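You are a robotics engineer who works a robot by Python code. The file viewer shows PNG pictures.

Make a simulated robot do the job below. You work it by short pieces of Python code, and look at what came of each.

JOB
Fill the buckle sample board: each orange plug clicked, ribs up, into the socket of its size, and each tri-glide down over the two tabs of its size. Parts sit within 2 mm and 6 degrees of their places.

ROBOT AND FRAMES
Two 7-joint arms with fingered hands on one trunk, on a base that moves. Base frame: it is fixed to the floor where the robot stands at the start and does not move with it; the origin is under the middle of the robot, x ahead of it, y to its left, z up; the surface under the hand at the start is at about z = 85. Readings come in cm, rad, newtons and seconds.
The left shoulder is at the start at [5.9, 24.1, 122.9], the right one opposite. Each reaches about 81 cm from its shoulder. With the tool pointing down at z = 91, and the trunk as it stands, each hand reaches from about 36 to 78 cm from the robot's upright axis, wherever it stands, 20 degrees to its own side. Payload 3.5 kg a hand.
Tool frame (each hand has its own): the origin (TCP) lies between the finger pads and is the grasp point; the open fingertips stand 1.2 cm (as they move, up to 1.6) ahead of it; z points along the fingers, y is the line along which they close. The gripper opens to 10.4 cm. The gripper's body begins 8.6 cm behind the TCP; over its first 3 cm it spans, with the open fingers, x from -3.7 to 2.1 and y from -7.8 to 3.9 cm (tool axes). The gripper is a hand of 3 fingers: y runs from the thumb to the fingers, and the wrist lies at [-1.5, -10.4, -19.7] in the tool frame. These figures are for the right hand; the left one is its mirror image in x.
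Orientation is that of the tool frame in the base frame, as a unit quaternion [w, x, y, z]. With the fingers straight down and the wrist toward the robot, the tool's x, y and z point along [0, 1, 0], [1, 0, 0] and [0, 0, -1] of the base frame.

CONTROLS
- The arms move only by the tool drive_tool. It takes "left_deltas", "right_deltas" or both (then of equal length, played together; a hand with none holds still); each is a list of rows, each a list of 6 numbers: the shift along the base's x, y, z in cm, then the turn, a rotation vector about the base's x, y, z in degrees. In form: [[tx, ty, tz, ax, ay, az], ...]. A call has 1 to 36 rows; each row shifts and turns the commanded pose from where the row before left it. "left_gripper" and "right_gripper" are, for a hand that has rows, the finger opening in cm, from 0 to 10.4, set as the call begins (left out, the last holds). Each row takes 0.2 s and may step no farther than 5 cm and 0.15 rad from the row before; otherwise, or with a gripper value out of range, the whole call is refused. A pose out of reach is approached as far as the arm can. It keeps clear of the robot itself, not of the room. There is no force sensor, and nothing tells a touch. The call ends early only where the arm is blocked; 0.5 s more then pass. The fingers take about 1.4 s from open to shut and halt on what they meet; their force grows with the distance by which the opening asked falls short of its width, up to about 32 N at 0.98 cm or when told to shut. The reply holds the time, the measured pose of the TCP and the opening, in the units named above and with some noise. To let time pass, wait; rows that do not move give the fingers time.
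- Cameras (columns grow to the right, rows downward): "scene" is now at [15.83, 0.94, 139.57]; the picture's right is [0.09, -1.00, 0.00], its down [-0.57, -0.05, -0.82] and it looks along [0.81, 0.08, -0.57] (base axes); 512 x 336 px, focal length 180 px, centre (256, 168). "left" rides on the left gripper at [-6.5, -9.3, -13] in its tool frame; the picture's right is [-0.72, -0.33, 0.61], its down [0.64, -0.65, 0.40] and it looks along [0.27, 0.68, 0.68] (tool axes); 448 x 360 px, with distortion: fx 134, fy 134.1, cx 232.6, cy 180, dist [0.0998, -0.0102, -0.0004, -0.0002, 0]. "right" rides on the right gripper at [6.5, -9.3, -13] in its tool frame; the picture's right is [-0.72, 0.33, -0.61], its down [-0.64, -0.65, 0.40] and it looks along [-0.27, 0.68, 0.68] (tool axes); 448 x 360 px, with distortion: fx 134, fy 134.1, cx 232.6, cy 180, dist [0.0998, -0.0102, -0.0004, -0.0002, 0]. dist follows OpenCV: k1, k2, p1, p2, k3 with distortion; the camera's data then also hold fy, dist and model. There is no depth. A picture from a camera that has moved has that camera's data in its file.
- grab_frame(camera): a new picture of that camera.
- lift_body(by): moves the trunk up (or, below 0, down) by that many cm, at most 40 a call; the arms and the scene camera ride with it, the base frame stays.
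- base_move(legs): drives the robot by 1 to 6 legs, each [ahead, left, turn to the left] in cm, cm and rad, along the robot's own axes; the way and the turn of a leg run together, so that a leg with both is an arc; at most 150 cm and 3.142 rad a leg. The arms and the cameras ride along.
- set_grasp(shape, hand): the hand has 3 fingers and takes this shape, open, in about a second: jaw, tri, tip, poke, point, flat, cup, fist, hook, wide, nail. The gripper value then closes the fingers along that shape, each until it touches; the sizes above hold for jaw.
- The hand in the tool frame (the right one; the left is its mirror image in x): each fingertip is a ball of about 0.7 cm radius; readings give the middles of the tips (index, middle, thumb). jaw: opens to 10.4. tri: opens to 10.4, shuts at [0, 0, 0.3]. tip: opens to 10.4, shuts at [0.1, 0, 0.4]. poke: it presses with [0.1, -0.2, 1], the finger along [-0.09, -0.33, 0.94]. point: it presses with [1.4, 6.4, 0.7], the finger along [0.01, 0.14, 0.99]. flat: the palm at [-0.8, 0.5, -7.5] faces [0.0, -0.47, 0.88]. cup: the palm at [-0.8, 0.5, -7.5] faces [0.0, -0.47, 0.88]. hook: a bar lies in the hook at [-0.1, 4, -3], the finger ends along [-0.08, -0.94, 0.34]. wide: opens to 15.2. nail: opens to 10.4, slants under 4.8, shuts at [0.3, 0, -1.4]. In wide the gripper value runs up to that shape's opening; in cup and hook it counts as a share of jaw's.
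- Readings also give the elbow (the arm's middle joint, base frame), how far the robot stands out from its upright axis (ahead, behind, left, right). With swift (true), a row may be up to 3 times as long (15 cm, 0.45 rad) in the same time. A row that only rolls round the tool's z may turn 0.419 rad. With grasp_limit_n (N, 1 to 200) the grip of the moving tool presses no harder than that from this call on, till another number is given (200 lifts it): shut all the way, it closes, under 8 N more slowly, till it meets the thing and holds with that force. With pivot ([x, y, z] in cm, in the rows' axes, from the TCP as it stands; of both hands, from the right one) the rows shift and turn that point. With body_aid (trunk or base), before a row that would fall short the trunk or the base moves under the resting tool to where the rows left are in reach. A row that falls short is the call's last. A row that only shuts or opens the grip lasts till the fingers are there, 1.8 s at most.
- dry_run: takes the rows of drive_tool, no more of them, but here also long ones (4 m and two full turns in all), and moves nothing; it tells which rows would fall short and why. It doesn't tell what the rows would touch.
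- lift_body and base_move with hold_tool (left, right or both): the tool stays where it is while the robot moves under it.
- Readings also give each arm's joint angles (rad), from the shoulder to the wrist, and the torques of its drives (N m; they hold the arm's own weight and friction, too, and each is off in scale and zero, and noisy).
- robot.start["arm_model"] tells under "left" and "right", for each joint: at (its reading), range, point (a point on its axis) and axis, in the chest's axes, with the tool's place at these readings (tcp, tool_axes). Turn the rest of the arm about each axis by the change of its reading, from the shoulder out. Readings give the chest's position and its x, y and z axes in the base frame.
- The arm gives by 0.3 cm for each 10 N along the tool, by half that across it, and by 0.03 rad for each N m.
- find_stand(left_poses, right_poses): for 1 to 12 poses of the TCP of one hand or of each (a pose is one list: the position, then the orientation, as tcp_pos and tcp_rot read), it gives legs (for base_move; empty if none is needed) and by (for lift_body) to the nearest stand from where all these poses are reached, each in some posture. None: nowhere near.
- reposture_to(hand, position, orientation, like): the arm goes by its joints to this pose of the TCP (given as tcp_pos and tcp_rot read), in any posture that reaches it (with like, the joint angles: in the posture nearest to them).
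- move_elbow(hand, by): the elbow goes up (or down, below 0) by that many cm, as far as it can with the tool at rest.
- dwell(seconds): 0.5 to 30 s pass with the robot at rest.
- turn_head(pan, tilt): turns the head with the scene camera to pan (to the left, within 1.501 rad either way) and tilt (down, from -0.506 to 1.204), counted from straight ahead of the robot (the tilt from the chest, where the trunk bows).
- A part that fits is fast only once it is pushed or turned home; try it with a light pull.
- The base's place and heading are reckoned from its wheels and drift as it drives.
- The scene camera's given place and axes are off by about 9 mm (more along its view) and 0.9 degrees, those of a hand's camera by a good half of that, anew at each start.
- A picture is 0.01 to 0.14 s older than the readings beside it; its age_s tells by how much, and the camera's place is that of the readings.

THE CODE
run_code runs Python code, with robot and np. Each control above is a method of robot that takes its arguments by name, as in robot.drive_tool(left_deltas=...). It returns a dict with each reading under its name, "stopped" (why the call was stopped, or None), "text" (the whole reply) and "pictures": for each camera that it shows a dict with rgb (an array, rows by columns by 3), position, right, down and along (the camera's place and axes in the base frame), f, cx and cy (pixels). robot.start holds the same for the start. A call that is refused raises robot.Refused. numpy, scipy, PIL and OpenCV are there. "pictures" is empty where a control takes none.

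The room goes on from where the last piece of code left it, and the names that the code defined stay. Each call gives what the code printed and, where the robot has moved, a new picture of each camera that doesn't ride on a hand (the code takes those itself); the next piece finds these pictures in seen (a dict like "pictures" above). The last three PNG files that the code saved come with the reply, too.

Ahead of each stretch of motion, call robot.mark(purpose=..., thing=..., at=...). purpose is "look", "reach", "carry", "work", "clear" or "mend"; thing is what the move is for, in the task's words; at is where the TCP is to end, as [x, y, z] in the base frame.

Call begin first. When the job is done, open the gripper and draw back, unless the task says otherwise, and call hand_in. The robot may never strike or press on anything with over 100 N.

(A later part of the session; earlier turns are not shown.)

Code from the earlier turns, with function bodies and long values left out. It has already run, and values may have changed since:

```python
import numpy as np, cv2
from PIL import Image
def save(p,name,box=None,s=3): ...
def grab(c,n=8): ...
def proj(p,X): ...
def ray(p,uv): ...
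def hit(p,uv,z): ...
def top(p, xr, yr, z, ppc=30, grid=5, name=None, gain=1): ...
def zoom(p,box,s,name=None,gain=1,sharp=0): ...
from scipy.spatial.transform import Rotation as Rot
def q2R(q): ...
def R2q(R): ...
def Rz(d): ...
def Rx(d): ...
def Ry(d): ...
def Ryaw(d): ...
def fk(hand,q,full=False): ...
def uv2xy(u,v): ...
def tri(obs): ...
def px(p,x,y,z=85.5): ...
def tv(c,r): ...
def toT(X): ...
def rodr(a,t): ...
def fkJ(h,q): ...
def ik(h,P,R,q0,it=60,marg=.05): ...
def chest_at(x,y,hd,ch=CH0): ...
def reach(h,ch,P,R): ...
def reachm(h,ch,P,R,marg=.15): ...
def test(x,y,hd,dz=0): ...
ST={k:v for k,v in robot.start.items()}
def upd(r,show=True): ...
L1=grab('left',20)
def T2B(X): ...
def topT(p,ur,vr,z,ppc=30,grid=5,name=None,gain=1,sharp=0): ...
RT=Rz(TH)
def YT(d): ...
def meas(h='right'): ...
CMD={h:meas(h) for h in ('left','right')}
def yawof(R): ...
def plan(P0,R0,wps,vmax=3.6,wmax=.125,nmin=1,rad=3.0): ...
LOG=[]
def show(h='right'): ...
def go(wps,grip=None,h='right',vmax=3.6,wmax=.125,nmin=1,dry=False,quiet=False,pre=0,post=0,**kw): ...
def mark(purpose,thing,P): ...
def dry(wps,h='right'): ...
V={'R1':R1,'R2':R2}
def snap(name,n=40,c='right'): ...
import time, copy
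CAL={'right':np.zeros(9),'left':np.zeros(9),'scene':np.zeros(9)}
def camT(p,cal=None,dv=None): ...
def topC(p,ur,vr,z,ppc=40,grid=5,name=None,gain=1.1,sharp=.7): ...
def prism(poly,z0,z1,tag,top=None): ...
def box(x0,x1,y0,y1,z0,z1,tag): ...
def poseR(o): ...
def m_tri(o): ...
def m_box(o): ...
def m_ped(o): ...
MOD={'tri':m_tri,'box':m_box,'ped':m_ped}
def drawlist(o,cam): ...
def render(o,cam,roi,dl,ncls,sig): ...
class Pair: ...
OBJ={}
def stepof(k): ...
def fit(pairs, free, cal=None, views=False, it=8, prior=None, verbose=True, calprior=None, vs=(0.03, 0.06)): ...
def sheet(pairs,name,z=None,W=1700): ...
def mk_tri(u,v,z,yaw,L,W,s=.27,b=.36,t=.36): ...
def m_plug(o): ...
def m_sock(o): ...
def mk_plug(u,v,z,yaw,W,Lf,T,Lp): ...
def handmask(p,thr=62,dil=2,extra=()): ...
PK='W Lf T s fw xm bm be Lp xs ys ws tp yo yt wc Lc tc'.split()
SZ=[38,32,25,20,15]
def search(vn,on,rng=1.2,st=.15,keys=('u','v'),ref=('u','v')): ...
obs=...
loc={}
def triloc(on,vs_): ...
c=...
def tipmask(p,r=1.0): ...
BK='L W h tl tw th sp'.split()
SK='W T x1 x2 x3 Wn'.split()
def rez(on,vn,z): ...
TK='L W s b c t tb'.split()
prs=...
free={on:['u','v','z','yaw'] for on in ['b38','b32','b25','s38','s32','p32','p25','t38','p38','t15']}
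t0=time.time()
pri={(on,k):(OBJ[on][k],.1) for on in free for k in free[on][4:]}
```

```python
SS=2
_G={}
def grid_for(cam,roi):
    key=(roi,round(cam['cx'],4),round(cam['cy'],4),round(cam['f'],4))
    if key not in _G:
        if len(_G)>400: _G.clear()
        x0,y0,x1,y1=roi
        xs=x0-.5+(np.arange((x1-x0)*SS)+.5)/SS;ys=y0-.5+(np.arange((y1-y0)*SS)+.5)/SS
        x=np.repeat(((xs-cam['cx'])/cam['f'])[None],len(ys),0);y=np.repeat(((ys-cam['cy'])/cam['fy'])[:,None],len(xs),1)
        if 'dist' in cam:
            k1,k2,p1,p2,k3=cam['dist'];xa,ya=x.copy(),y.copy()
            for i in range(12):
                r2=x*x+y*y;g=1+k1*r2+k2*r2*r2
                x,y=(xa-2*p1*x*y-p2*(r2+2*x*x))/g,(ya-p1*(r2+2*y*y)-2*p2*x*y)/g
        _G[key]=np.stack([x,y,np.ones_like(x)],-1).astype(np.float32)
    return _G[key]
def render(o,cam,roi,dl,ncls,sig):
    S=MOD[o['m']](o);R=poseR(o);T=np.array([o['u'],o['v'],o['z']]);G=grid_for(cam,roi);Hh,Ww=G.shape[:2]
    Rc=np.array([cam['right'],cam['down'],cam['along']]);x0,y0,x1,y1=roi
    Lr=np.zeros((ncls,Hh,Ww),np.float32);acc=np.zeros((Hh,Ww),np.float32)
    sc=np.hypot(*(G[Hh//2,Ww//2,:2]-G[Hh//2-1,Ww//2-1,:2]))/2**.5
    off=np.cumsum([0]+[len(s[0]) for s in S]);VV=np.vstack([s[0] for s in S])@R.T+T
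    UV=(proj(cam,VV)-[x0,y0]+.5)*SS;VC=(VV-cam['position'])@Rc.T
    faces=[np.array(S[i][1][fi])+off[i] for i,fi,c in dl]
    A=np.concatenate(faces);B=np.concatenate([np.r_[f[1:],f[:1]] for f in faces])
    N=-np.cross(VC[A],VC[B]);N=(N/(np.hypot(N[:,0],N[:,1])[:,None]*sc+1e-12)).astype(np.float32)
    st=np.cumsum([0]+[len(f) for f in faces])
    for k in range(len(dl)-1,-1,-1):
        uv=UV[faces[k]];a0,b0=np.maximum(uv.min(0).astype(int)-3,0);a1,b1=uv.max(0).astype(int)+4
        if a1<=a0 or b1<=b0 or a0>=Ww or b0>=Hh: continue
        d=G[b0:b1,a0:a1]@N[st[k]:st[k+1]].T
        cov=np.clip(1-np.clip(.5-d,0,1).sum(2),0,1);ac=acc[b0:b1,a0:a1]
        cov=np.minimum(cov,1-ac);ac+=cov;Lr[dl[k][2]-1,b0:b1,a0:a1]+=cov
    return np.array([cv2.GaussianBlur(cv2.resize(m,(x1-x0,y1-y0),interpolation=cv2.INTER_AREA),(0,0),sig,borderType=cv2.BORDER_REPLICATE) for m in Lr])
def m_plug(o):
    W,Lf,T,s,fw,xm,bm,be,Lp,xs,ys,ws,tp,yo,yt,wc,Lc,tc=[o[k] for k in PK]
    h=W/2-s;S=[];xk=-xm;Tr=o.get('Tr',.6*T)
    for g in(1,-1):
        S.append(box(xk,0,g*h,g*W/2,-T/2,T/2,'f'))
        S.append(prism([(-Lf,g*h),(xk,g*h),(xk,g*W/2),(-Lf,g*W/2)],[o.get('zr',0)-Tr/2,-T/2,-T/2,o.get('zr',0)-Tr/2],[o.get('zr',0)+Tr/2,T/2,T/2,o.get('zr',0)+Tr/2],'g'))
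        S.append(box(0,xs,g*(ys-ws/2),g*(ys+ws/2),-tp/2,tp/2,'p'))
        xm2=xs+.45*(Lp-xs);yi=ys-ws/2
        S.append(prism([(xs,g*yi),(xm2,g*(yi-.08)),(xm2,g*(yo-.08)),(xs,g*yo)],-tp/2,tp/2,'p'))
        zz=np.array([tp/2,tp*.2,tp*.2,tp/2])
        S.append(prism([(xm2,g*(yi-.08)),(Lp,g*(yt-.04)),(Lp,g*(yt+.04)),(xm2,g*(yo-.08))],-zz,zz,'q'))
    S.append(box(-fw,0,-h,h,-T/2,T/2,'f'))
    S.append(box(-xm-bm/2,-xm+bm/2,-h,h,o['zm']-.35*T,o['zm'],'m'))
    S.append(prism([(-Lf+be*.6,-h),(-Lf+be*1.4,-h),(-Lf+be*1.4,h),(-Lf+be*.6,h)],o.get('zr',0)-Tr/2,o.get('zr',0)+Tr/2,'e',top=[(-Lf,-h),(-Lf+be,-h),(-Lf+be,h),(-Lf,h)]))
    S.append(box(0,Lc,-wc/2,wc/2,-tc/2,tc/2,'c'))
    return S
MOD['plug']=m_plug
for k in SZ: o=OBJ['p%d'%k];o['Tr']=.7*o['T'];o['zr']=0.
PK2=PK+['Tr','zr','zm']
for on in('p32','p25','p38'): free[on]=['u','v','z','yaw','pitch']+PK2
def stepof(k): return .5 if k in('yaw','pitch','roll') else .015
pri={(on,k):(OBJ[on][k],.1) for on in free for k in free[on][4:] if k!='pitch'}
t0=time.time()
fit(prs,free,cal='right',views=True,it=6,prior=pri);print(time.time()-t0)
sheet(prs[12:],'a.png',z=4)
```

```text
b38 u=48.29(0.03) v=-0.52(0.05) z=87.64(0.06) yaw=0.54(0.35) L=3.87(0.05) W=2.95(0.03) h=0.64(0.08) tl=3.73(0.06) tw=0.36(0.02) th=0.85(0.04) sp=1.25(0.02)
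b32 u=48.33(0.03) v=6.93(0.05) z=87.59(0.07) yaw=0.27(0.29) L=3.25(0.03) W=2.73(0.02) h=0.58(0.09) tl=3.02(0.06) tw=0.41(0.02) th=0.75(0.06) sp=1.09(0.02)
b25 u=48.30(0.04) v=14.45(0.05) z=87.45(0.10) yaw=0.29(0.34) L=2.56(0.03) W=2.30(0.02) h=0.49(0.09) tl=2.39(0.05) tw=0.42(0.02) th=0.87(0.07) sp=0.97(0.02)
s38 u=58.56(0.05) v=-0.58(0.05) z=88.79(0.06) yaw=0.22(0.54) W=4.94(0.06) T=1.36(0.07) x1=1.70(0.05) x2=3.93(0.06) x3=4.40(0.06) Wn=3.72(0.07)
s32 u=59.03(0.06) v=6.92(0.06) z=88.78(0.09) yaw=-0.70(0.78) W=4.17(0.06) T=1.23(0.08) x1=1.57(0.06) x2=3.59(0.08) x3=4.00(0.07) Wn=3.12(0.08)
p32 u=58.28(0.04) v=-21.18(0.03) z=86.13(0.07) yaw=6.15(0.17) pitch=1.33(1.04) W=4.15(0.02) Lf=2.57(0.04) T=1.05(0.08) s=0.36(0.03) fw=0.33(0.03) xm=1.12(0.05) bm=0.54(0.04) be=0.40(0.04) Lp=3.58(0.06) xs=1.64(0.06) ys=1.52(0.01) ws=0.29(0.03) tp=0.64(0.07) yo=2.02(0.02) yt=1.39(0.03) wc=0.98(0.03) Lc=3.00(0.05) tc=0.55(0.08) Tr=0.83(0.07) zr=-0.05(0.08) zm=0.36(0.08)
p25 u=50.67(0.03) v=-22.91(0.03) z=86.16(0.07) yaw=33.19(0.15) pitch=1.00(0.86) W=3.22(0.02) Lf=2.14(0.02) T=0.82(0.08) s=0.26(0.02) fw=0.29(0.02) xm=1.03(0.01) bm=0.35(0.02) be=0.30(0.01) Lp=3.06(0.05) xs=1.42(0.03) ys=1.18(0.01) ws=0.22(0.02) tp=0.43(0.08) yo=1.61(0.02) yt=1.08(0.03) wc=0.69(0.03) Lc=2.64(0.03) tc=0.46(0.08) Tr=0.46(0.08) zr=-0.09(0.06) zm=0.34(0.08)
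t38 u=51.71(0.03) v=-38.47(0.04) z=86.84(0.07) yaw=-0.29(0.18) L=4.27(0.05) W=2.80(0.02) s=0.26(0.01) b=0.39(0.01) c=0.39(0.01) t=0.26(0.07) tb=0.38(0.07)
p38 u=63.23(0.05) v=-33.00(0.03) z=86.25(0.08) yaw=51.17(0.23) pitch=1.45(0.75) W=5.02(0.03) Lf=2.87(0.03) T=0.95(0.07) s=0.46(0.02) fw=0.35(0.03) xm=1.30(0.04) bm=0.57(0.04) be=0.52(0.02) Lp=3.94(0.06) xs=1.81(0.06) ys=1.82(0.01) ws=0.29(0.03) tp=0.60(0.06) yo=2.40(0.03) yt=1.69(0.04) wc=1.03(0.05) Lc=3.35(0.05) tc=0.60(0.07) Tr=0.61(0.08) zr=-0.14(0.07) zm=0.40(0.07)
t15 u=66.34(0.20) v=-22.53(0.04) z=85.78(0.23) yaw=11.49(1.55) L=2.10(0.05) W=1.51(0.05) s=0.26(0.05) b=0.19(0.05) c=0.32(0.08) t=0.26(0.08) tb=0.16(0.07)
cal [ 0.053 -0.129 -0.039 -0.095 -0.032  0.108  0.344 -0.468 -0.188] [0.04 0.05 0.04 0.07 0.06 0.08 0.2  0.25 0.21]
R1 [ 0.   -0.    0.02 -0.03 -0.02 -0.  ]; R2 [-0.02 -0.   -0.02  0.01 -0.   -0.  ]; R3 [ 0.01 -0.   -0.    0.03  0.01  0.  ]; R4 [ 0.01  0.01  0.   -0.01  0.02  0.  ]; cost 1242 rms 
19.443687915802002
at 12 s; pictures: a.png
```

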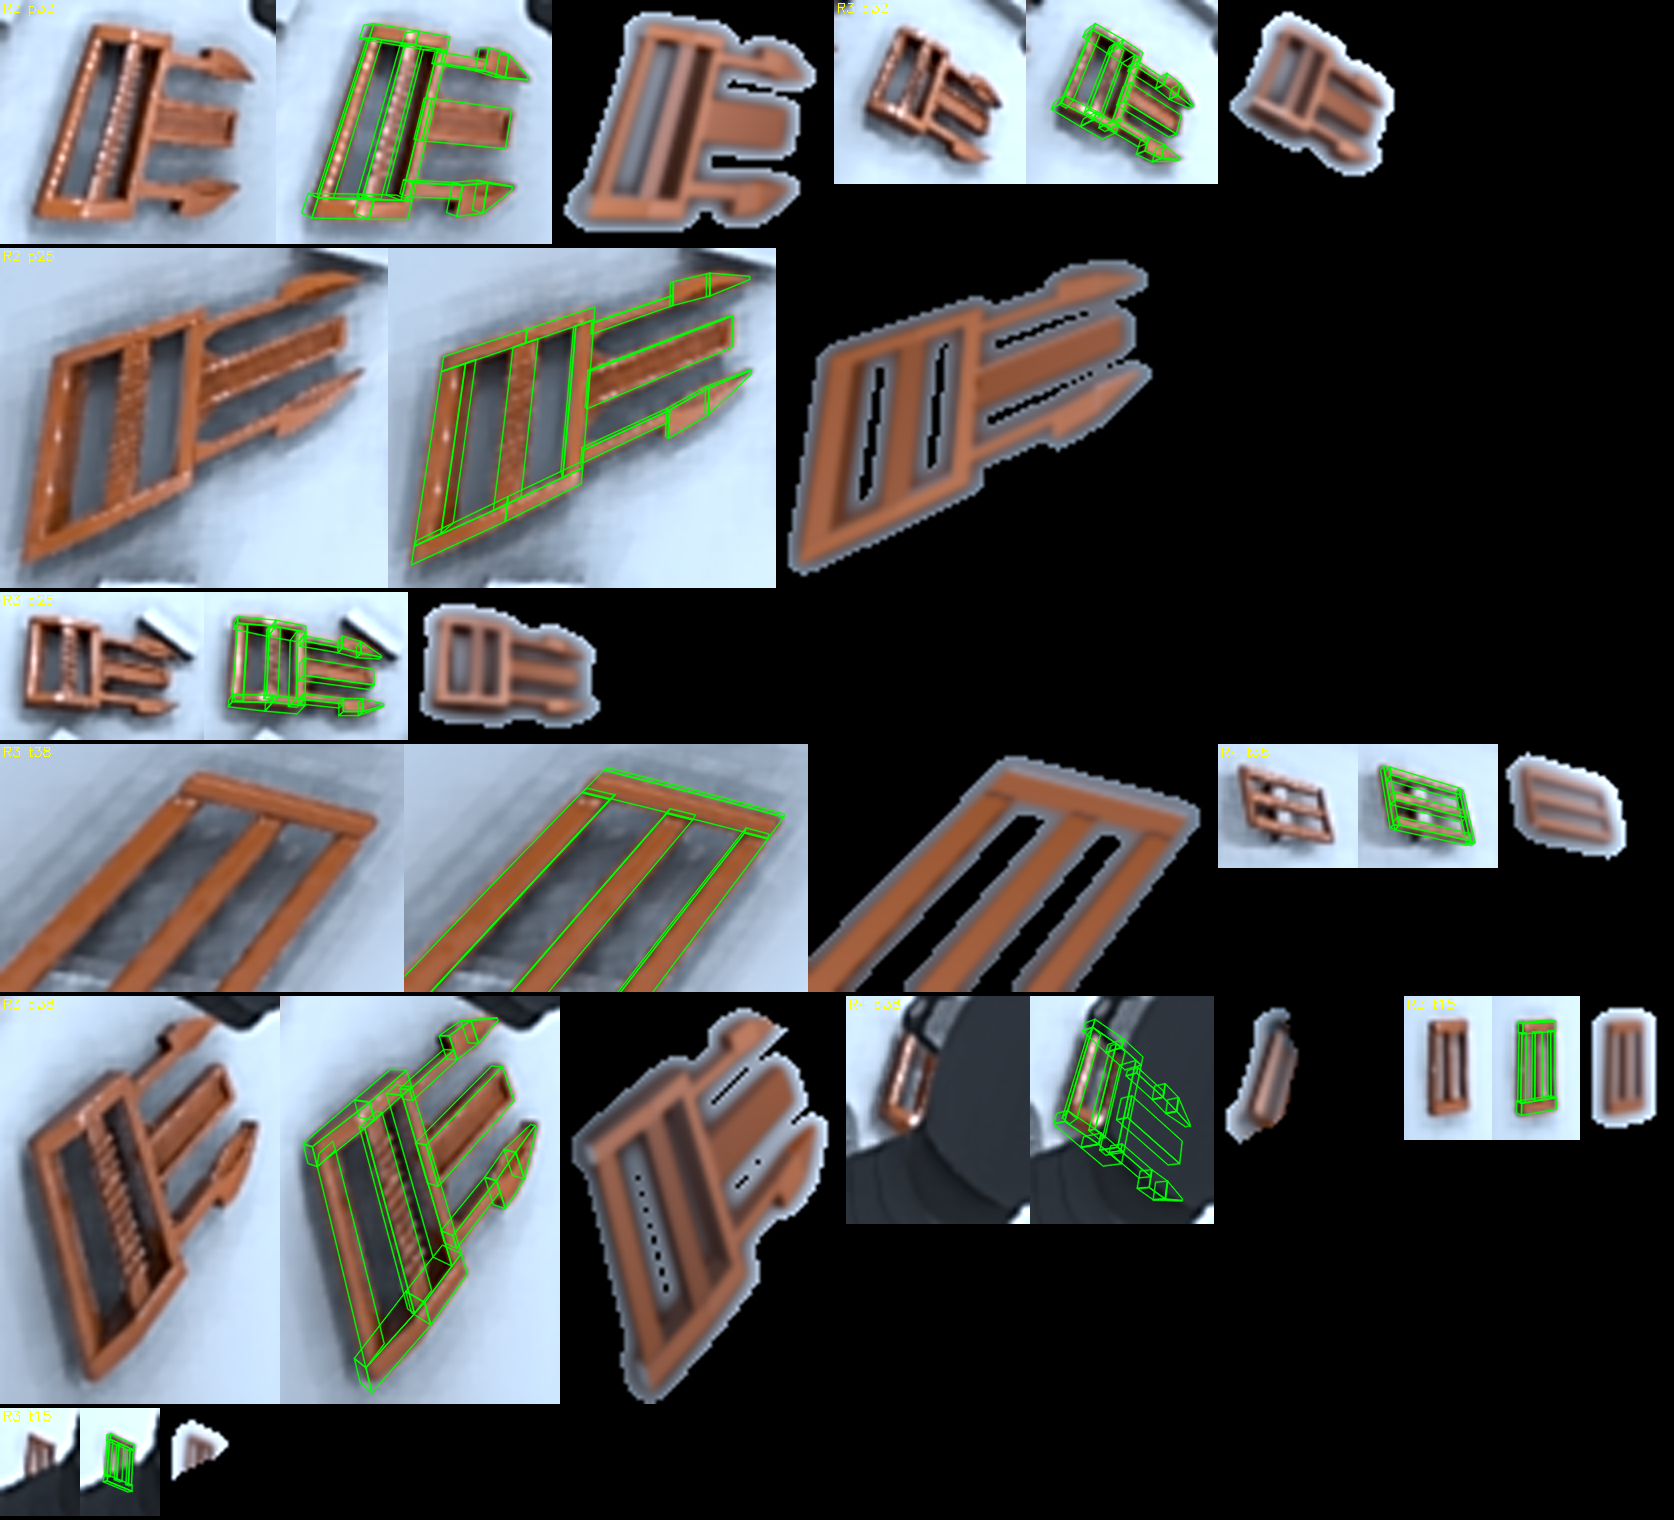

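```python
from scipy.ndimage import map_coordinates
LP=dict(psi=0.,uF=44.9,vL=34.0,zB=86.6,vR=-5.2,zT=85.3,uT=38.2,uR=63.7,zR=90.0)
def lineof(name,lp):
    R=Rz(lp['psi'])
    A,B={'front':([lp['uF'],-4,lp['zB']],[lp['uF'],32,lp['zB']]),'left':([46,lp['vL'],lp['zB']],[62,lp['vL'],lp['zB']]),
         'rightb':([46,lp['vR'],lp['zT']],[62,lp['vR'],lp['zT']]),'table':([lp['uT'],-56,lp['zT']],[lp['uT'],90,lp['zT']]),
         'rail':([lp['uR'],-4,lp['zR']],[lp['uR'],32,lp['zR']])}[name]
    c=np.array([55,14,0]);return R@(np.array(A)-c)+c,R@(np.array(B)-c)+c
def edgepts(vn,name,sign,rng=5,n=80):
    p=V[vn];cam=camT(p);A,B=lineof(name,LP);g=p['img'].mean(2);out=[];last=None
    for t in np.linspace(0,1,600):
        X=A+t*(B-A)
        d=X-cam['position']
        if d@cam['along']<.4*np.linalg.norm(d): continue
        uv=proj(cam,X)
        if not(6<uv[0]<g.shape[1]-7 and 6<uv[1]<g.shape[0]-7) or p['mask'][int(uv[1]),int(uv[0])]: continue
        if last is not None and np.linalg.norm(uv-last)<3: continue
        last=uv;tg=proj(cam,X+.01*(B-A)/np.linalg.norm(B-A))-uv;tg/=np.linalg.norm(tg);nn=np.array([-tg[1],tg[0]])
        s=np.arange(-rng,rng+.01,.25);pr=np.mean([map_coordinates(g,[uv[1]+s*nn[1]+k*tg[1],uv[0]+s*nn[0]+k*tg[0]],order=1) for k in(-1,0,1)],0)
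        gr=np.abs(np.gradient(pr));i=int(np.argmax(gr))
        if gr[i]*4<10 or i<5 or i>len(s)-6: continue
        w=np.clip(gr[i-5:i+6]-.4*gr[i],0,None);out.append(uv+nn*(w@s[i-5:i+6])/w.sum())
    return np.array(out)
def lineres(vn,name,pts,lp,cal=None,dv=None):
    cam=camT(V[vn],cal,dv);A,B=lineof(name,lp);N=np.cross(A-cam['position'],B-cam['position']);N/=np.linalg.norm(N)
    return ray(cam,pts)@N*134
LN=[]
for vn,names in {'R1':['front','left','table'],'R2':['front','left','rightb','table'],'R3':['front','left','rightb','table'],'R4':['table']}.items():
    for nm in names:
        pts=edgepts(vn,nm,0)
        if len(pts)>8:
            r=lineres(vn,nm,pts,LP);x=np.linspace(-1,1,len(r));keep=np.ones(len(r),bool)
            for _ in range(4):
                c=np.polyfit(x[keep],r[keep],2);e=r-np.polyval(c,x);keep=np.abs(e)<max(.25,2*np.std(e[keep]))
            LN.append((vn,nm,pts[keep]));print(vn,nm,len(pts),keep.sum(),np.round(c,2),round(np.std(e[keep]),2))
ims=[]
for vn in('R1','R2','R3','R4'):
    im=cv2.resize(V[vn]['rgb'],None,fx=2,fy=2)
    for v_,nm,pts in LN:
        if v_==vn:
            for q in pts: cv2.circle(im,(int(q[0]*2+1),int(q[1]*2+1)),1,(255,0,0),-1)
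    ims.append(im)
Image.fromarray(np.vstack([np.hstack(ims[:2]),np.hstack(ims[2:])])).save('a.png')
```

```text
R1 front 56 56 [ 0.02  0.04 -0.39] 0.02
R1 left 40 40 [ 0.06  0.1  -1.5 ] 0.04
R2 front 27 27 [ 0.04  0.29 -0.39] 0.03
R2 left 17 17 [-0.18  0.04 -0.59] 0.07
R2 rightb 15 14 [ 0.22 -0.89  0.12] 1.32
R2 table 67 65 [-0.16  0.61 -0.64] 0.07
R3 front 17 17 [ 0.01  0.26 -0.3 ] 0.04
R3 rightb 23 23 [ 1.21 -0.26  0.66] 1.07
R3 table 46 45 [-0.27  0.84 -0.66] 0.09
R4 table 56 51 [ 0.18  0.48 -1.3 ] 0.04
at 12 s; pictures: a.png
```

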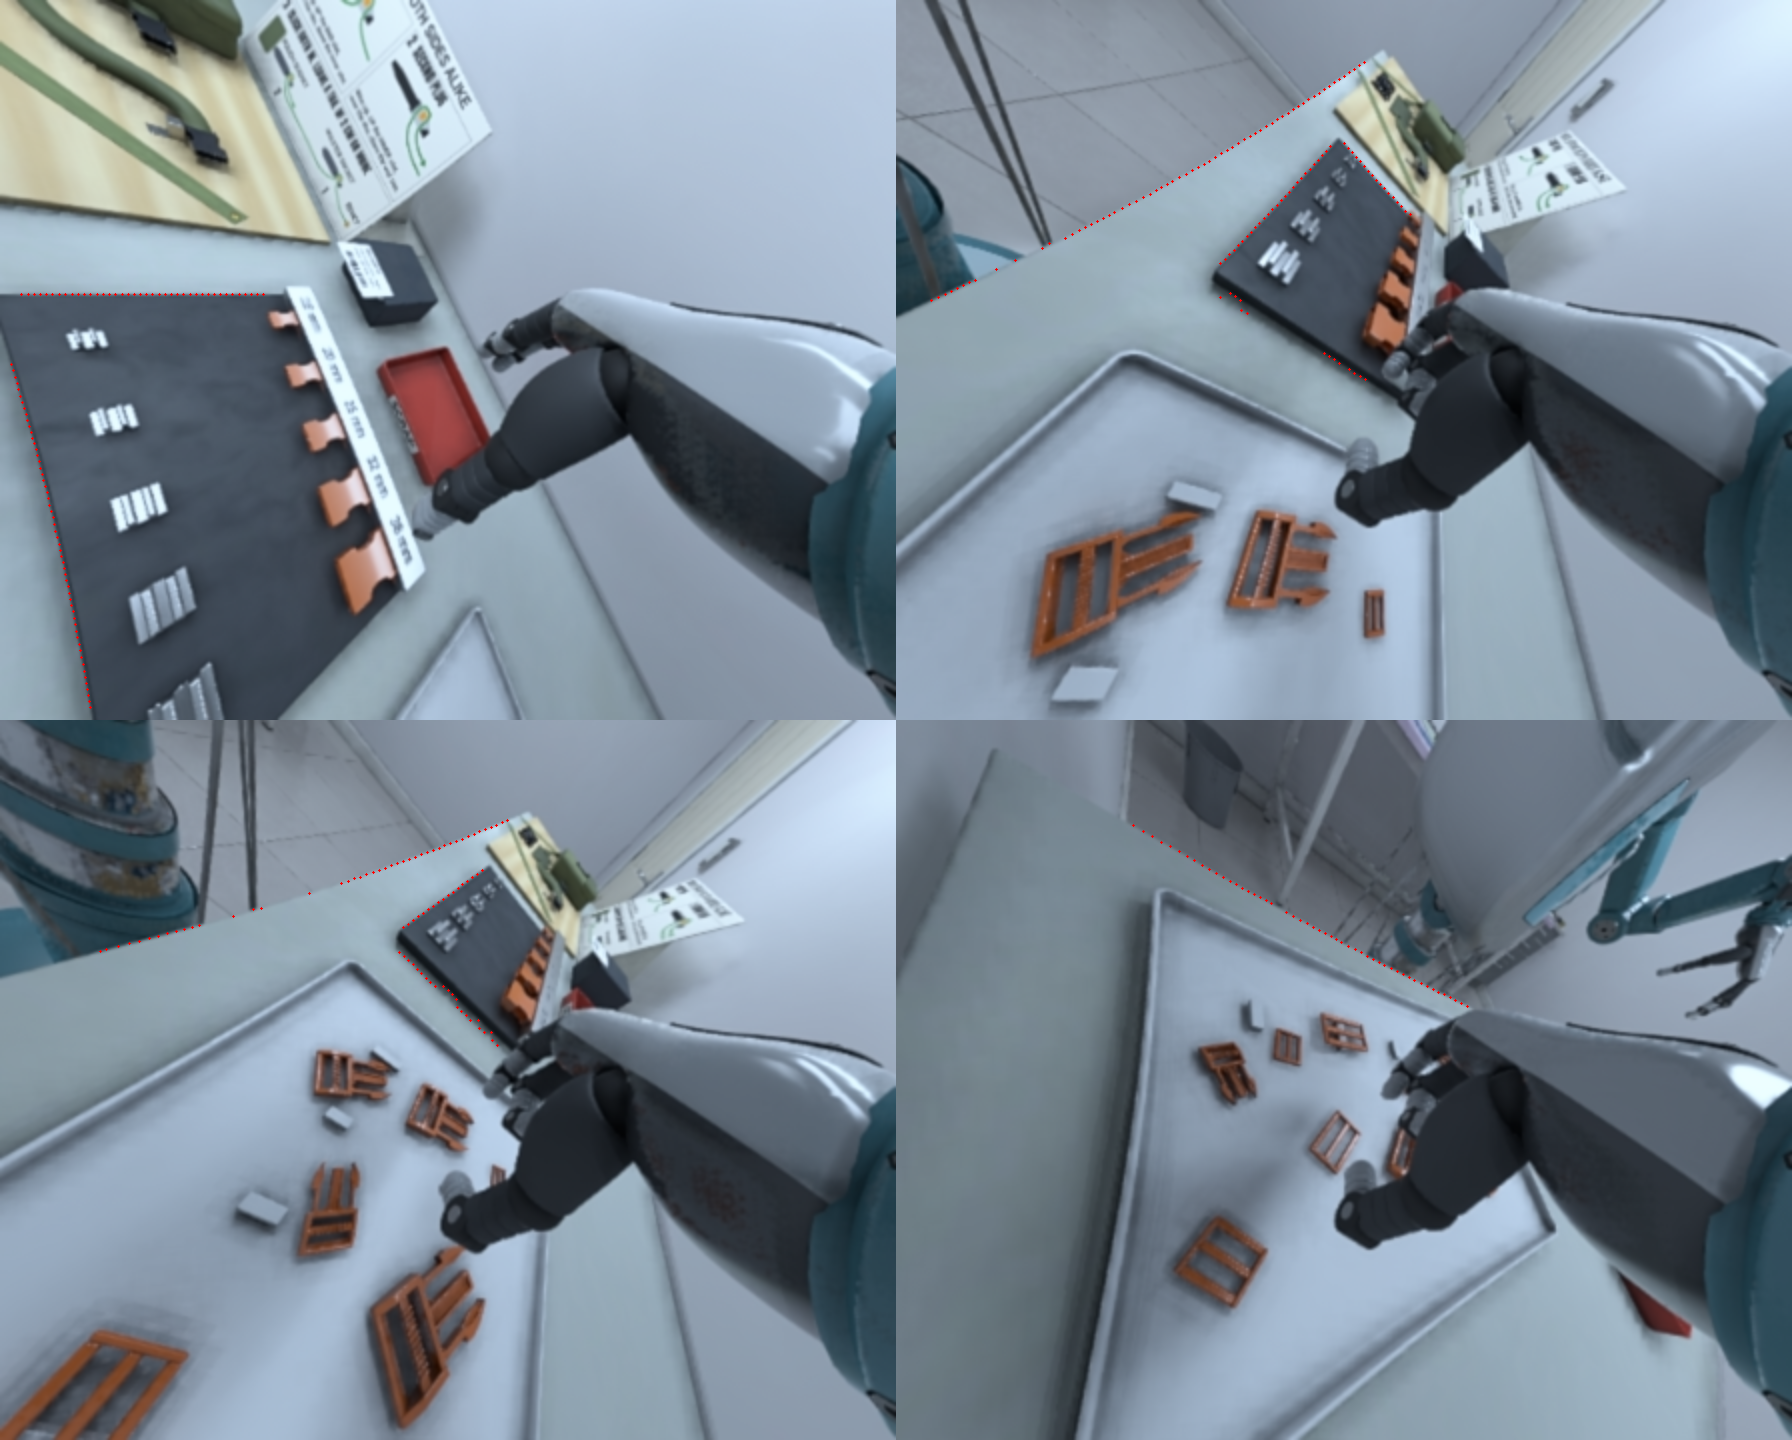

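```python
LN=[l for l in LN if l[1]!='rightb']
def stepof(k): return .03 if k in('yaw','pitch','roll') else .002
def trust(k): return 3. if k in('yaw','pitch','roll') else .2
def fit(pairs,free,cal=None,views=False,it=8,prior=None,verbose=True,calprior=None,vs=(.03,.05),lines=None,lfree=(),tie=()):
    idx={};n=0
    for on,ks in free.items():
        for k in ks: idx[(on,k)]=n;n+=1
    if cal: c0=n;n+=9
    vidx={};lines=lines or []
    if views:
        for vn in [pr.vn for pr in pairs]+[l[0] for l in lines]:
            if vn not in vidx and (views is True or vn in views): vidx[vn]=n;n+=6;V[vn].setdefault('dv',np.zeros(6))
    lidx={k:n+i for i,k in enumerate(lfree)};n+=len(lfree)
    cst=np.array([.002]*3+[.007]*3+[.02,.02,.02])
    for k in range(it):
        H=np.zeros((n,n));g=np.zeros(n);tot=0
        for pr in pairs:
            o=OBJ[pr.on];p=V[pr.vn];cam=camT(p);pr.setup(o,cam);r=pr.res(o,cam);pr.rms=25*np.sqrt(np.mean(r**2))/pr.w;tot+=r@r
            cols=[];ii=[]
            for kk in free.get(pr.on,[]):
                h=stepof(kk);a=dict(o);b=dict(o);a[kk]+=h;b[kk]-=h
                cols.append((pr.res(a,cam)-pr.res(b,cam))/(2*h));ii.append(idx[(pr.on,kk)])
            usec=cal==p['cam']
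            if usec or pr.vn in vidx:
                for j in range(9 if usec else 6):
                    d=np.zeros(9);d[j]=cst[j];J=(pr.res(o,camT(p,CAL[p['cam']]+d))-pr.res(o,camT(p,CAL[p['cam']]-d)))/(2*cst[j])
                    if usec: cols.append(J);ii.append(c0+j)
                    if pr.vn in vidx and j<6: cols.append(J);ii.append(vidx[pr.vn]+j)
            if cols:
                J=np.array(cols).T;H[np.ix_(ii,ii)]+=J.T@J;g[ii]+=J.T@r
        lr=[]
        for vn,nm,pts in lines:
            w=1/.4;cm=V[vn]['cam'];r=lineres(vn,nm,pts,LP)*w;cols=[];ii=[];tot+=r@r;lr.append(round(float(np.sqrt(np.mean(r**2))/w),2))
            for kk,i in lidx.items():
                a=dict(LP);a[kk]+=1e-4;cols.append((lineres(vn,nm,pts,a)*w-r)/1e-4);ii.append(i)
            for j in range(9):
                d=np.zeros(9);d[j]=1e-4;J=(lineres(vn,nm,pts,LP,CAL[cm]+d)*w-r)/1e-4
                if cal==cm: cols.append(J);ii.append(c0+j)
                if vn in vidx and j<6: cols.append(J);ii.append(vidx[vn]+j)
            if cols: J=np.array(cols).T;H[np.ix_(ii,ii)]+=J.T@J;g[ii]+=J.T@r
        for key,(m,sd) in (prior or {}).items():
            if key in idx: i=idx[key];H[i,i]+=1/sd**2;g[i]+=(OBJ[key[0]][key[1]]-m)/sd**2
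        for terms,m,sd in tie:   # sum c*param = m
            J=np.zeros(n);r=-m
            for (on,kk),c in terms.items():
                r+=c*(LP[kk] if on=='LP' else OBJ[on][kk])
                i=lidx.get(kk) if on=='LP' else idx.get((on,kk))
                if i is not None: J[i]=c
            H+=np.outer(J,J)/sd**2;g+=J*r/sd**2
        if cal:
            cm,sd=calprior if calprior else (np.zeros(9),np.array([.35]*3+[.4]*3+[.5,.5,.3]))
            H[c0:c0+9,c0:c0+9]+=np.diag(1/sd**2);g[c0:c0+9]+=(CAL[cal]-cm)/sd**2
        for vn,i in vidx.items():
            sd=np.array([vs[0]]*3+[vs[1]]*3);H[i:i+6,i:i+6]+=np.diag(1/sd**2);g[i:i+6]+=V[vn]['dv']/sd**2
        Dm=np.full(n,1e-3)
        for (on,kk),i in idx.items(): Dm[i]=1/(trust(kk)*2)**2
        dx=-np.linalg.solve(H+np.diag(Dm),g)
        s=min([1]+[trust(kk)/max(abs(dx[i]),1e-9) for (on,kk),i in idx.items()]);dx*=s
        for (on,kk),i in idx.items(): OBJ[on][kk]=float(OBJ[on][kk]+dx[i])
        if cal: CAL[cal]=CAL[cal]+dx[c0:c0+9]
        for vn,i in vidx.items(): V[vn]['dv']=V[vn]['dv']+dx[i:i+6]
        for kk,i in lidx.items(): LP[kk]=float(LP[kk]+dx[i])
    sd=np.sqrt(np.diag(np.linalg.inv(H+1e-6*np.eye(n))))
    if verbose:
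        for on,ks in free.items(): print(on,' '.join('%s=%.2f(%.2f)'%(k,OBJ[on][k],sd[idx[(on,k)]]) for k in (ks if verbose==1 else ks[:5])))
        if cal: print('cal',np.round(CAL[cal],3),np.round(sd[c0:c0+9],2))
        if lidx: print({k:(round(LP[k],2),round(float(sd[i]),2)) for k,i in lidx.items()},lr)
        for vn in vidx: print(vn,np.round(V[vn]['dv'],2),end='; ')
        print('cost %.1f'%tot,'rms',[(p.vn,p.on,round(float(p.rms),1)) for p in pairs] if len(pairs)<9 else '')
    return tot
tie=[({(on,'yaw'):1,('LP','psi'):-1},0,.02) for on in free if on[0] in 'bs']
tie+=[({('b%d'%k,'u'):1,('b38','u'):-1,('LP','psi'):np.radians(OBJ['b%d'%k]['v']-OBJ['b38']['v'])},0,.02) for k in(32,25)]
tie+=[({('b%d'%k,'v'):1,('s%d'%k,'v'):-1,('LP','psi'):np.radians(10.5)},0,.03) for k in(38,32)]
t0=time.time()
fit(prs,free,cal='right',views=True,it=7,prior=pri,lines=LN,lfree=['psi','uF','vL','zB','uT','zT'],tie=tie,verbose=2);print(time.time()-t0)
```

```text
b38 u=48.23(0.07) v=-0.45(0.09) z=87.65(0.10) yaw=-0.02(0.10) L=3.91(0.05)
b32 u=48.26(0.07) v=7.03(0.09) z=87.61(0.10) yaw=-0.02(0.10) L=3.25(0.03)
b25 u=48.23(0.08) v=14.55(0.10) z=87.53(0.12) yaw=-0.02(0.10) L=2.57(0.03)
s38 u=58.51(0.07) v=-0.47(0.08) z=88.78(0.10) yaw=-0.02(0.10) W=4.95(0.06)
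s32 u=59.00(0.08) v=7.03(0.09) z=88.76(0.12) yaw=-0.02(0.10) W=4.19(0.05)
p32 u=58.20(0.07) v=-21.26(0.06) z=86.20(0.11) yaw=6.22(0.19) pitch=1.72(1.04)
p25 u=50.61(0.07) v=-23.00(0.07) z=86.24(0.10) yaw=33.25(0.17) pitch=1.43(0.95)
t38 u=51.68(0.08) v=-38.57(0.05) z=86.87(0.10) yaw=-0.19(0.20) L=4.27(0.06)
p38 u=63.03(0.07) v=-33.08(0.05) z=86.43(0.11) yaw=51.05(0.25) pitch=2.00(0.77)
t15 u=66.18(0.20) v=-22.60(0.06) z=85.89(0.24) yaw=11.52(1.50) L=2.10(0.05)
cal [ 0.032 -0.01  -0.121  0.035 -0.092  0.257  0.235  0.032 -0.191] [0.06 0.07 0.09 0.09 0.09 0.11 0.28 0.26 0.23]
{'psi': (-0.02, 0.1), 'uF': (44.76, 0.09), 'vL': (34.65, 0.14), 'zB': (86.87, 0.14), 'uT': (38.09, 0.11), 'zT': (85.75, 0.12)} [0.02, 0.04, 0.06, 0.1, 0.11, 0.06, 0.08, 0.05]
R1 [ 0.   -0.    0.01  0.01  0.01  0.02]; R2 [-0.01 -0.01 -0.03 -0.02 -0.02 -0.01]; R3 [-0.    0.01  0.02  0.01 -0.   -0.01]; R4 [ 0.01  0.   -0.    0.    0.01 -0.  ]; cost 1237.1 rms 
27.727626085281372
at 12 s; pictures: none, as the robot has not moved
```

```python
def toolpose(p):
    st=p['st'];return toT(np.array(st['right_tcp_pos'])),RT.T@q2R(st['right_tcp_rot'])
V['R1']['st']=dict(robot.start); V['R1']['st'].update(right_tcp_pos=[55.82,28.85,111.55],right_tcp_rot=[0,.335,.942,0])
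ms=[];rs=[]
for vn in('R1','R2','R3','R4'):
    P,R=toolpose(V[vn]);c=camT(V[vn],np.zeros(9),np.zeros(6));ms.append(R.T@(c['position']-P));rs.append(R.T@np.array([c['right'],c['down'],c['along']]).T)
print(np.round(ms,3));MR=Rot.from_matrix(rs).mean();print(np.round((Rot.from_matrix(rs)*MR.inv()).as_rotvec(degrees=True),3))
MP=np.mean(ms,0);MR=MR.as_matrix()
print('offset in tool',MR@CAL['right'][:3])
def sphere_outline(cam,X,r):
    d=X-cam['position'];D=np.linalg.norm(d);d/=D;a=np.cross(d,[0,0,1.]);a/=np.linalg.norm(a);b=np.cross(d,a);t=np.linspace(0,2*np.pi,40)
    return proj(cam,X+r*(np.cos(t)[:,None]*a+np.sin(t)[:,None]*b))
def drawpts(im,uv,box,z,col,closed=True):
    cv2.polylines(im,[np.round(((np.array(uv)-box[:2]+.5)*z-.5)*16).astype(np.int32)],closed,col,1,cv2.LINE_AA,4)
ims=[];bx=np.array((210,165,270,275))
for vn in('R1','R2','R3','R4'):
    p=V[vn];P,R=toolpose(p);cam=camT(p);b=bx if vn!='R1' else bx+[-10,-5,-10,-5];im=zoom(p,b,7,None,1.3,1).copy()
    for t in p['st']['right_fingertips']: drawpts(im,sphere_outline(cam,P+R@np.array(t),.7),b,7,(255,0,0))
    ims.append(im)
Image.fromarray(np.hstack(ims)).save('a.png')
```

```text
[[  6.424  -9.357 -12.97 ]
 [  6.373  -9.357 -12.868]
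 [  6.592  -9.398 -12.87 ]
 [  6.434  -9.429 -13.018]]
[[-0.029 -0.004 -0.143]
 [ 0.057  0.112  0.007]
 [-0.061 -0.092  0.16 ]
 [ 0.034 -0.016 -0.025]]
offset in tool [ 0.01614801 -0.06546708 -0.10601367]
at 12 s; pictures: a.png
```

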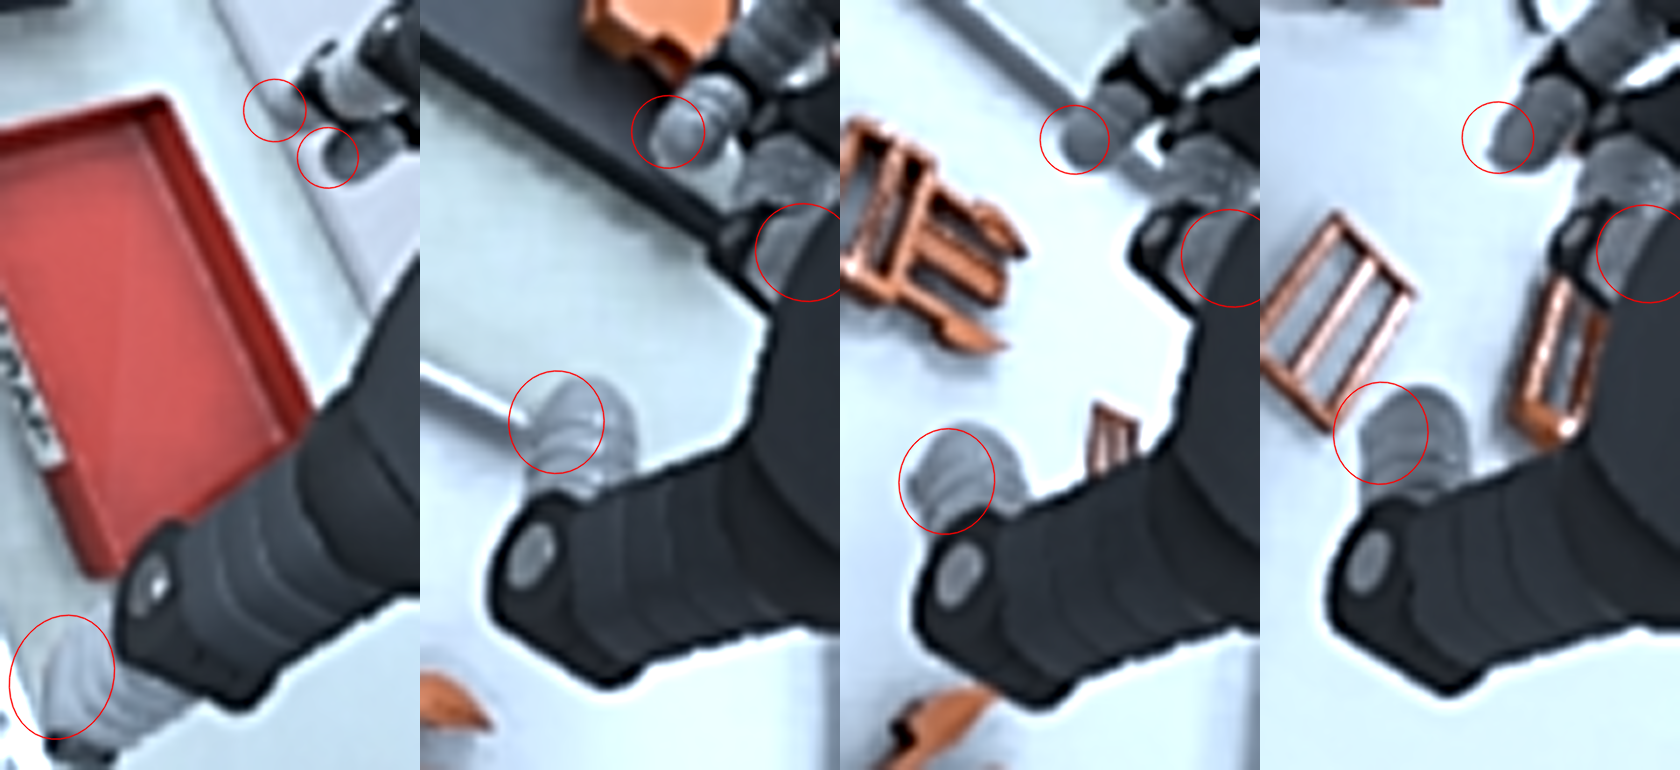

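```python
def camtool(p):
    c=camT(p,np.zeros(9),np.zeros(6));R=np.array([c['right'],c['down'],c['along']]).T@MR.T;return c['position']-R@MP,R
for vn,(cm,st) in zip(('R2','R3','R4'),LOG):
    P,R=camtool(V[vn]);print(vn,np.round(P-cm[0],2),np.round(Rot.from_matrix(R@cm[1].T).as_rotvec(degrees=True),2))
for on in('t32','t25','t20'): rez(on,'R4',85.9)
fit([Pair('R4',on) for on in('t32','t25','t20')],{on:['u','v','yaw','L','W'] for on in('t32','t25','t20')})
o=OBJ['t32'];R=YT(o['yaw']+90);G=np.array([o['u'],o['v'],0])-R@[.1,0,0]
go([([G[0],G[1],86.0],R)],grip=4.7,vmax=1.5,post=1);print(ST['right_fingertips'],ST['right_joint torques'])
p=snap('R5',40);p['mask']=handmask(p,extra=tipmask(p));P,R=camtool(p);print(np.round(P,2),np.round(P-CMD['right'][0],2))
zoom(p,(170,140,300,280),9,'a.png',1.3,1);
```

```text
R2 [ 0.12  0.12 -0.07] [0.33 0.15 0.1 ]
R3 [ 0.04  0.01 -0.15] [ 0.21  0.11 -0.34]
R4 [-0.09  0.19 -0.1 ] [-0.15  0.04  0.23]
t32 u=60.66(0.04) v=-40.48(0.04) yaw=44.54(0.96) L=3.82(0.07) W=2.61(0.05)
t25 u=65.75(0.01) v=-47.56(0.01) yaw=-41.97(0.32) L=3.08(0.02) W=2.22(0.01)
t20 u=53.44(0.07) v=-43.47(0.03) yaw=80.95(1.58) L=2.55(0.09) W=1.94(0.05)
cost 63.0 rms [('R4', 't32', 2.4), ('R4', 't25', 3.0), ('R4', 't20', 2.4)]
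t 13.0 stop None P [ 60.69 -40.31  85.85] yaw 134.4 err [-0.05  0.1  -0.15] [-0.1  0.1 -0.1] open 4.74
[[0.07, 3.13, -1.48], [-0.89, -0.38, -4.74], [0.15, -3.14, -1.39]] [3.99, 15.7, 4.99, 1.53, 0.25, -0.44, -0.19]
[ 60.77 -40.38  85.97] [ 0.04  0.03 -0.03]
at 13 s; pictures: scene, a.png
```

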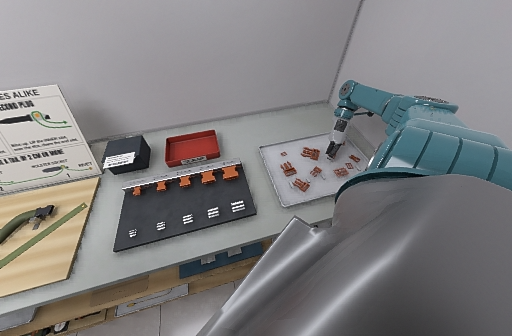

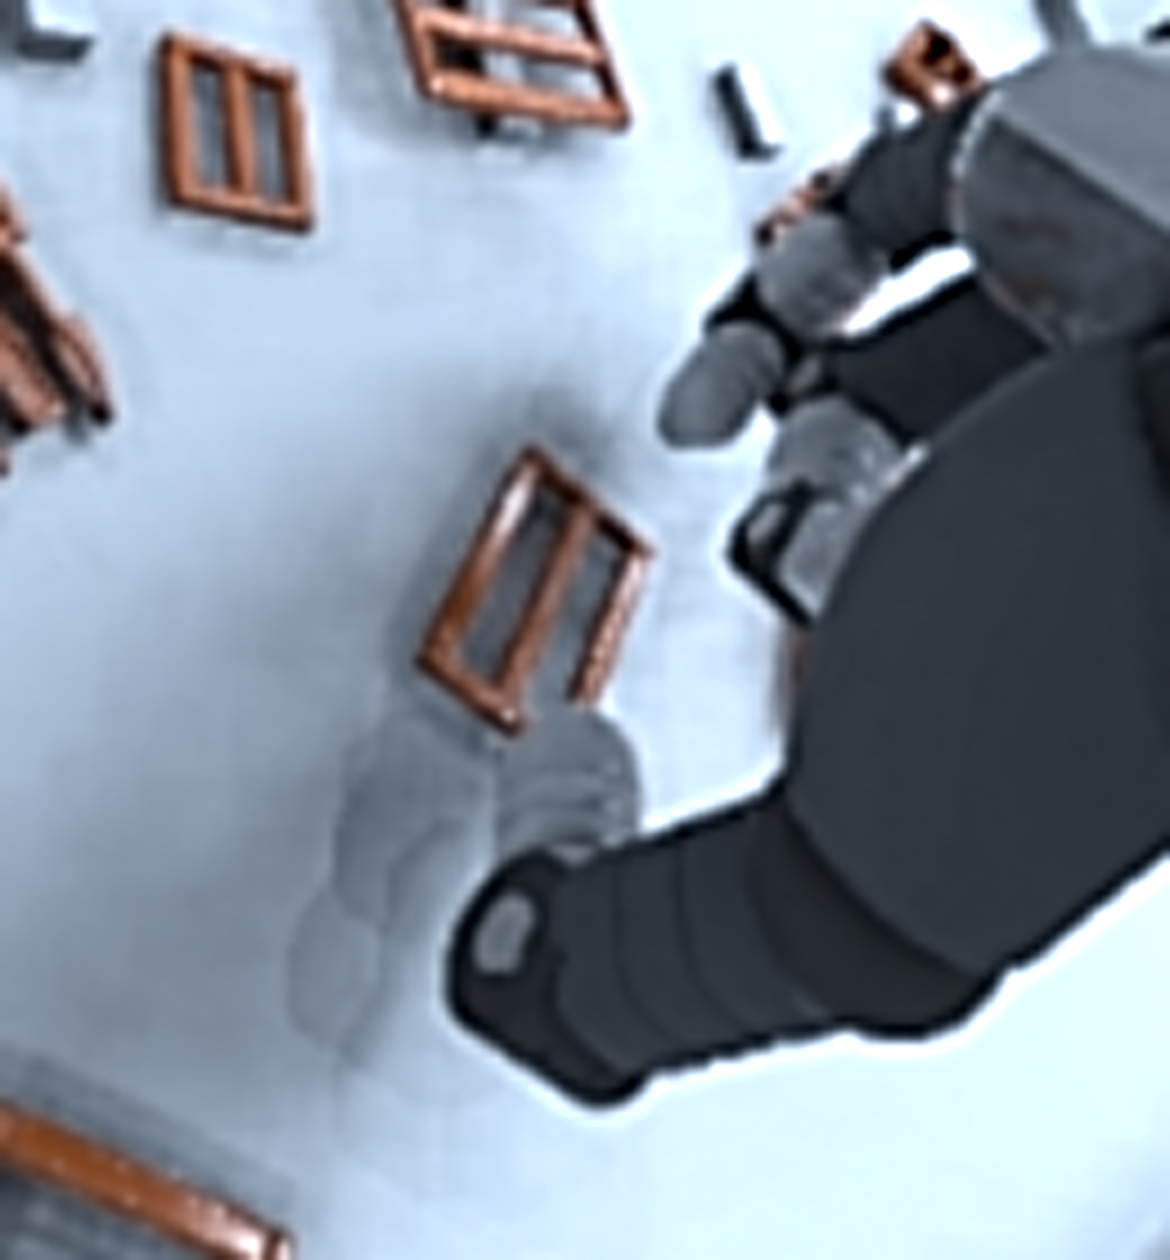

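```python
rez('p15','R4',86.1)
prs2=[Pair(vn,on) for on in('t32','t25','t20','p15') for vn in('R4','R5')]+[Pair('R5','t38')]
fr={on:['u','v','z','yaw']+TK for on in('t32','t25','t20')};fr['p15']=['u','v','z','yaw']+PK2;fr['t38']=[]
fit(prs2,{k:v[:4] for k,v in fr.items()},it=4,verbose=False)
fit(prs2,fr,views=['R5'],it=6,prior={(on,k):(OBJ[on][k],.06) for on in fr for k in fr[on][4:]})
sheet(prs2,'a.png',z=5)
P,R=camtool(V['R5']);o=OBJ['t32'];print(R.T@(np.array([o[k] for k in 'uvz'])-P))
```

```text
t32 u=60.71(0.05) v=-40.60(0.14) z=86.10(0.19) yaw=44.65(0.72) L=3.81(0.05) W=2.60(0.04) s=0.23(0.04) b=0.38(0.03) c=0.36(0.04) t=0.31(0.05) tb=0.18(0.05)
t25 u=65.69(0.02) v=-47.67(0.04) z=86.20(0.14) yaw=-41.86(0.21) L=3.04(0.03) W=2.16(0.02) s=0.22(0.02) b=0.26(0.01) c=0.27(0.02) t=0.33(0.05) tb=0.30(0.04)
t20 u=53.60(0.18) v=-43.57(0.15) z=86.10(0.25) yaw=80.64(0.86) L=2.55(0.05) W=1.93(0.04) s=0.20(0.04) b=0.26(0.03) c=0.28(0.04) t=0.21(0.05) tb=0.14(0.05)
p15 u=55.83(0.11) v=-47.57(0.06) z=86.06(0.21) yaw=21.41(0.55) W=1.80(0.04) Lf=1.54(0.04) T=0.67(0.05) s=0.09(0.03) fw=0.09(0.03) xm=0.77(0.04) bm=0.35(0.05) be=0.18(0.03) Lp=2.27(0.05) xs=1.12(0.04) ys=0.70(0.02) ws=0.13(0.03) tp=0.35(0.05) yo=0.96(0.03) yt=0.64(0.04) wc=0.41(0.04) Lc=2.04(0.05) tc=0.37(0.05) Tr=0.49(0.05) zr=-0.00(0.05) zm=0.25(0.06)
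t38 
R5 [ 0.02 -0.06  0.05  0.05  0.   -0.  ]; cost 416.1 rms 
[ 0.19845422 -0.11526739 -0.12732039]
at 13 s; pictures: a.png
```

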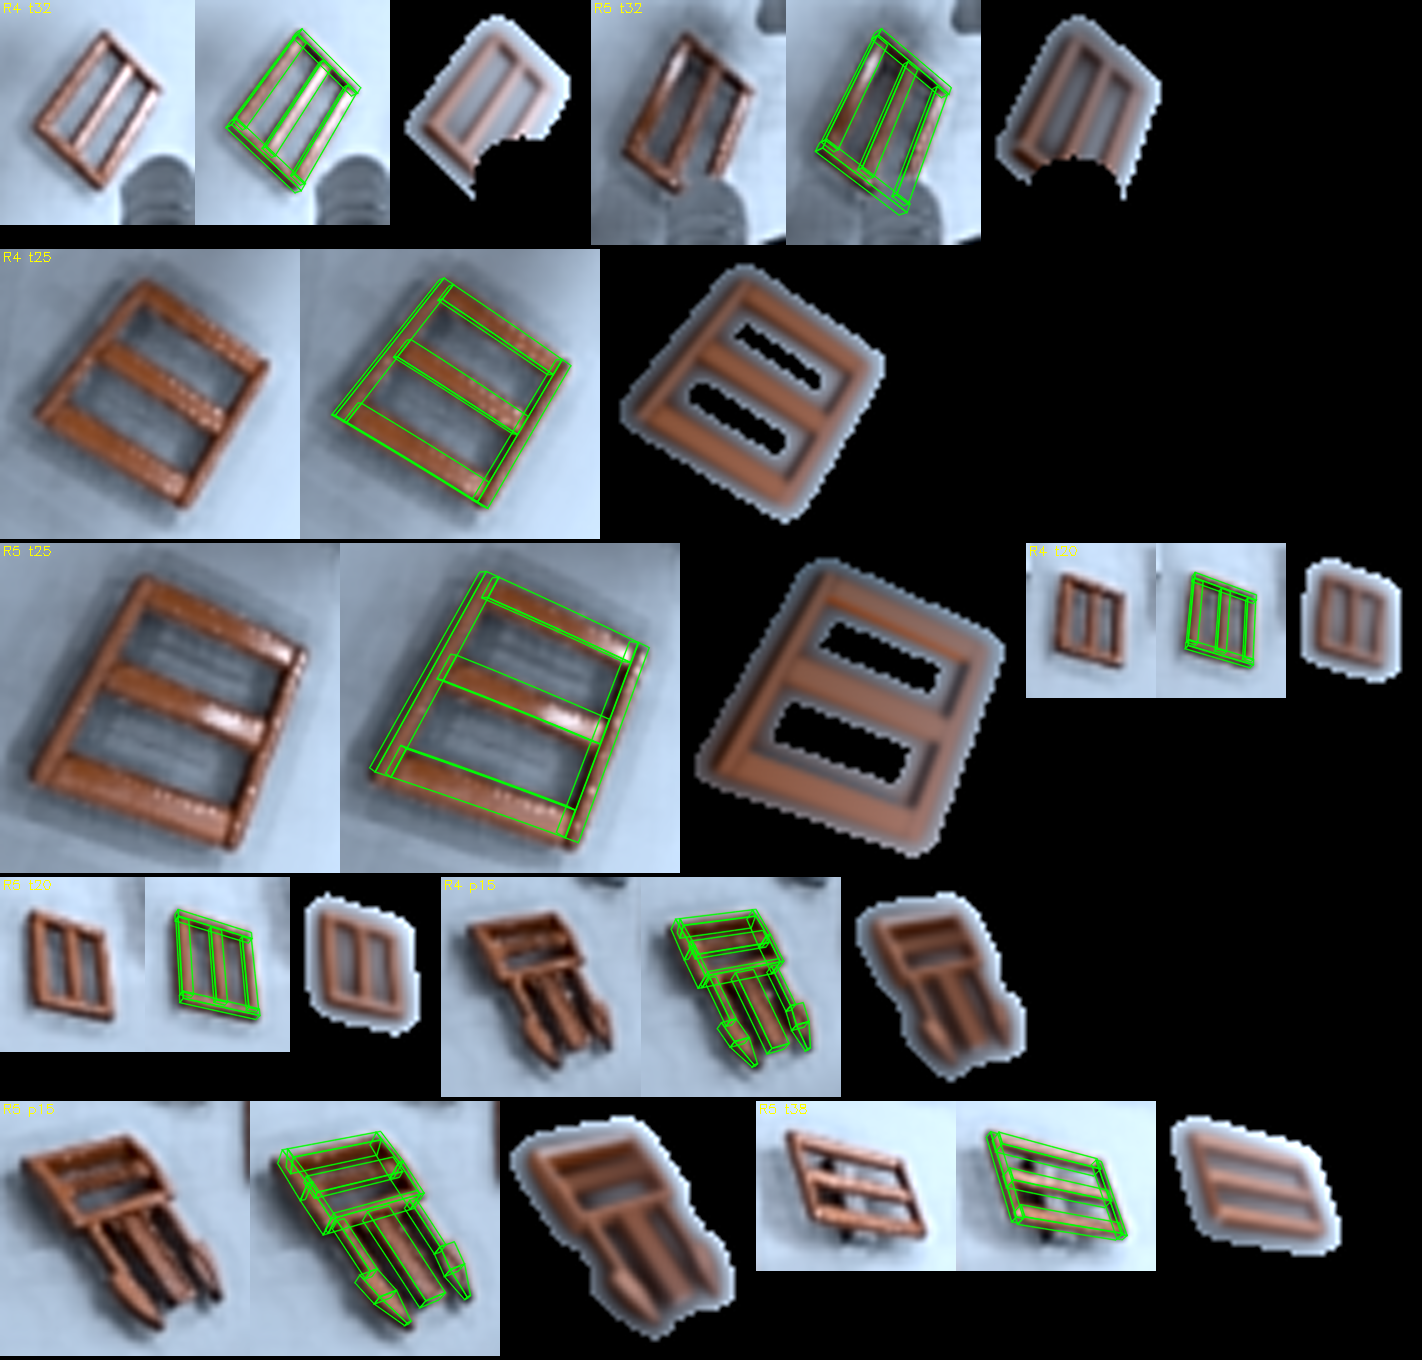

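```python
l=grab('left',1);print(l['position']-L1['position'],l['along']-L1['along']);print([s['left_tcp_pos'] for c,s in LOG])
def ctool():
    r=robot.grab_frame(camera='right');p=dict(r['pictures']['right']);p['cam']='right';p['img']=None
    return camtool(p)
def rep():
    P,R=ctool();print('   cam-tool',np.round(P,2),'err',np.round(P-CMD['right'][0],2),np.round(Rot.from_matrix(R@CMD['right'][1].T).as_rotvec(degrees=True),2),'tips',ST['right_fingertips'][0],ST['right_fingertips'][2],'tq',ST['right_joint torques']);return P,R
P0,R0_=CMD['right']
go([([P0[0],P0[1],85.2],R0_)],vmax=.5);rep();
p=snap('R6',20);zoom(p,(170,140,300,280),9,'a.png',1.3,1);
```

```text
[ 7.10542736e-15 -7.10542736e-15  2.84217094e-14] [ 0.00000000e+00 -2.22044605e-16  1.11022302e-16]
[[19.69, 52.82, 107.32], [19.69, 52.82, 107.31], [19.68, 52.81, 107.33], [19.7, 52.82, 107.32]]
t 14.2 stop None P [ 60.81 -40.22  85.17] yaw 134.6 err [ 0.08  0.18 -0.03] [-0.1 -0.   0. ] open 4.74
   cam-tool [ 60.64 -40.36  84.91] err [-0.09  0.04 -0.29] [-0.1   0.11  0.17] tips [0.07, 3.13, -1.48] [0.15, -3.14, -1.39] tq [4.03, 15.58, 4.94, 1.64, 0.26, -0.43, -0.2]
at 14 s; pictures: scene, a.png
```

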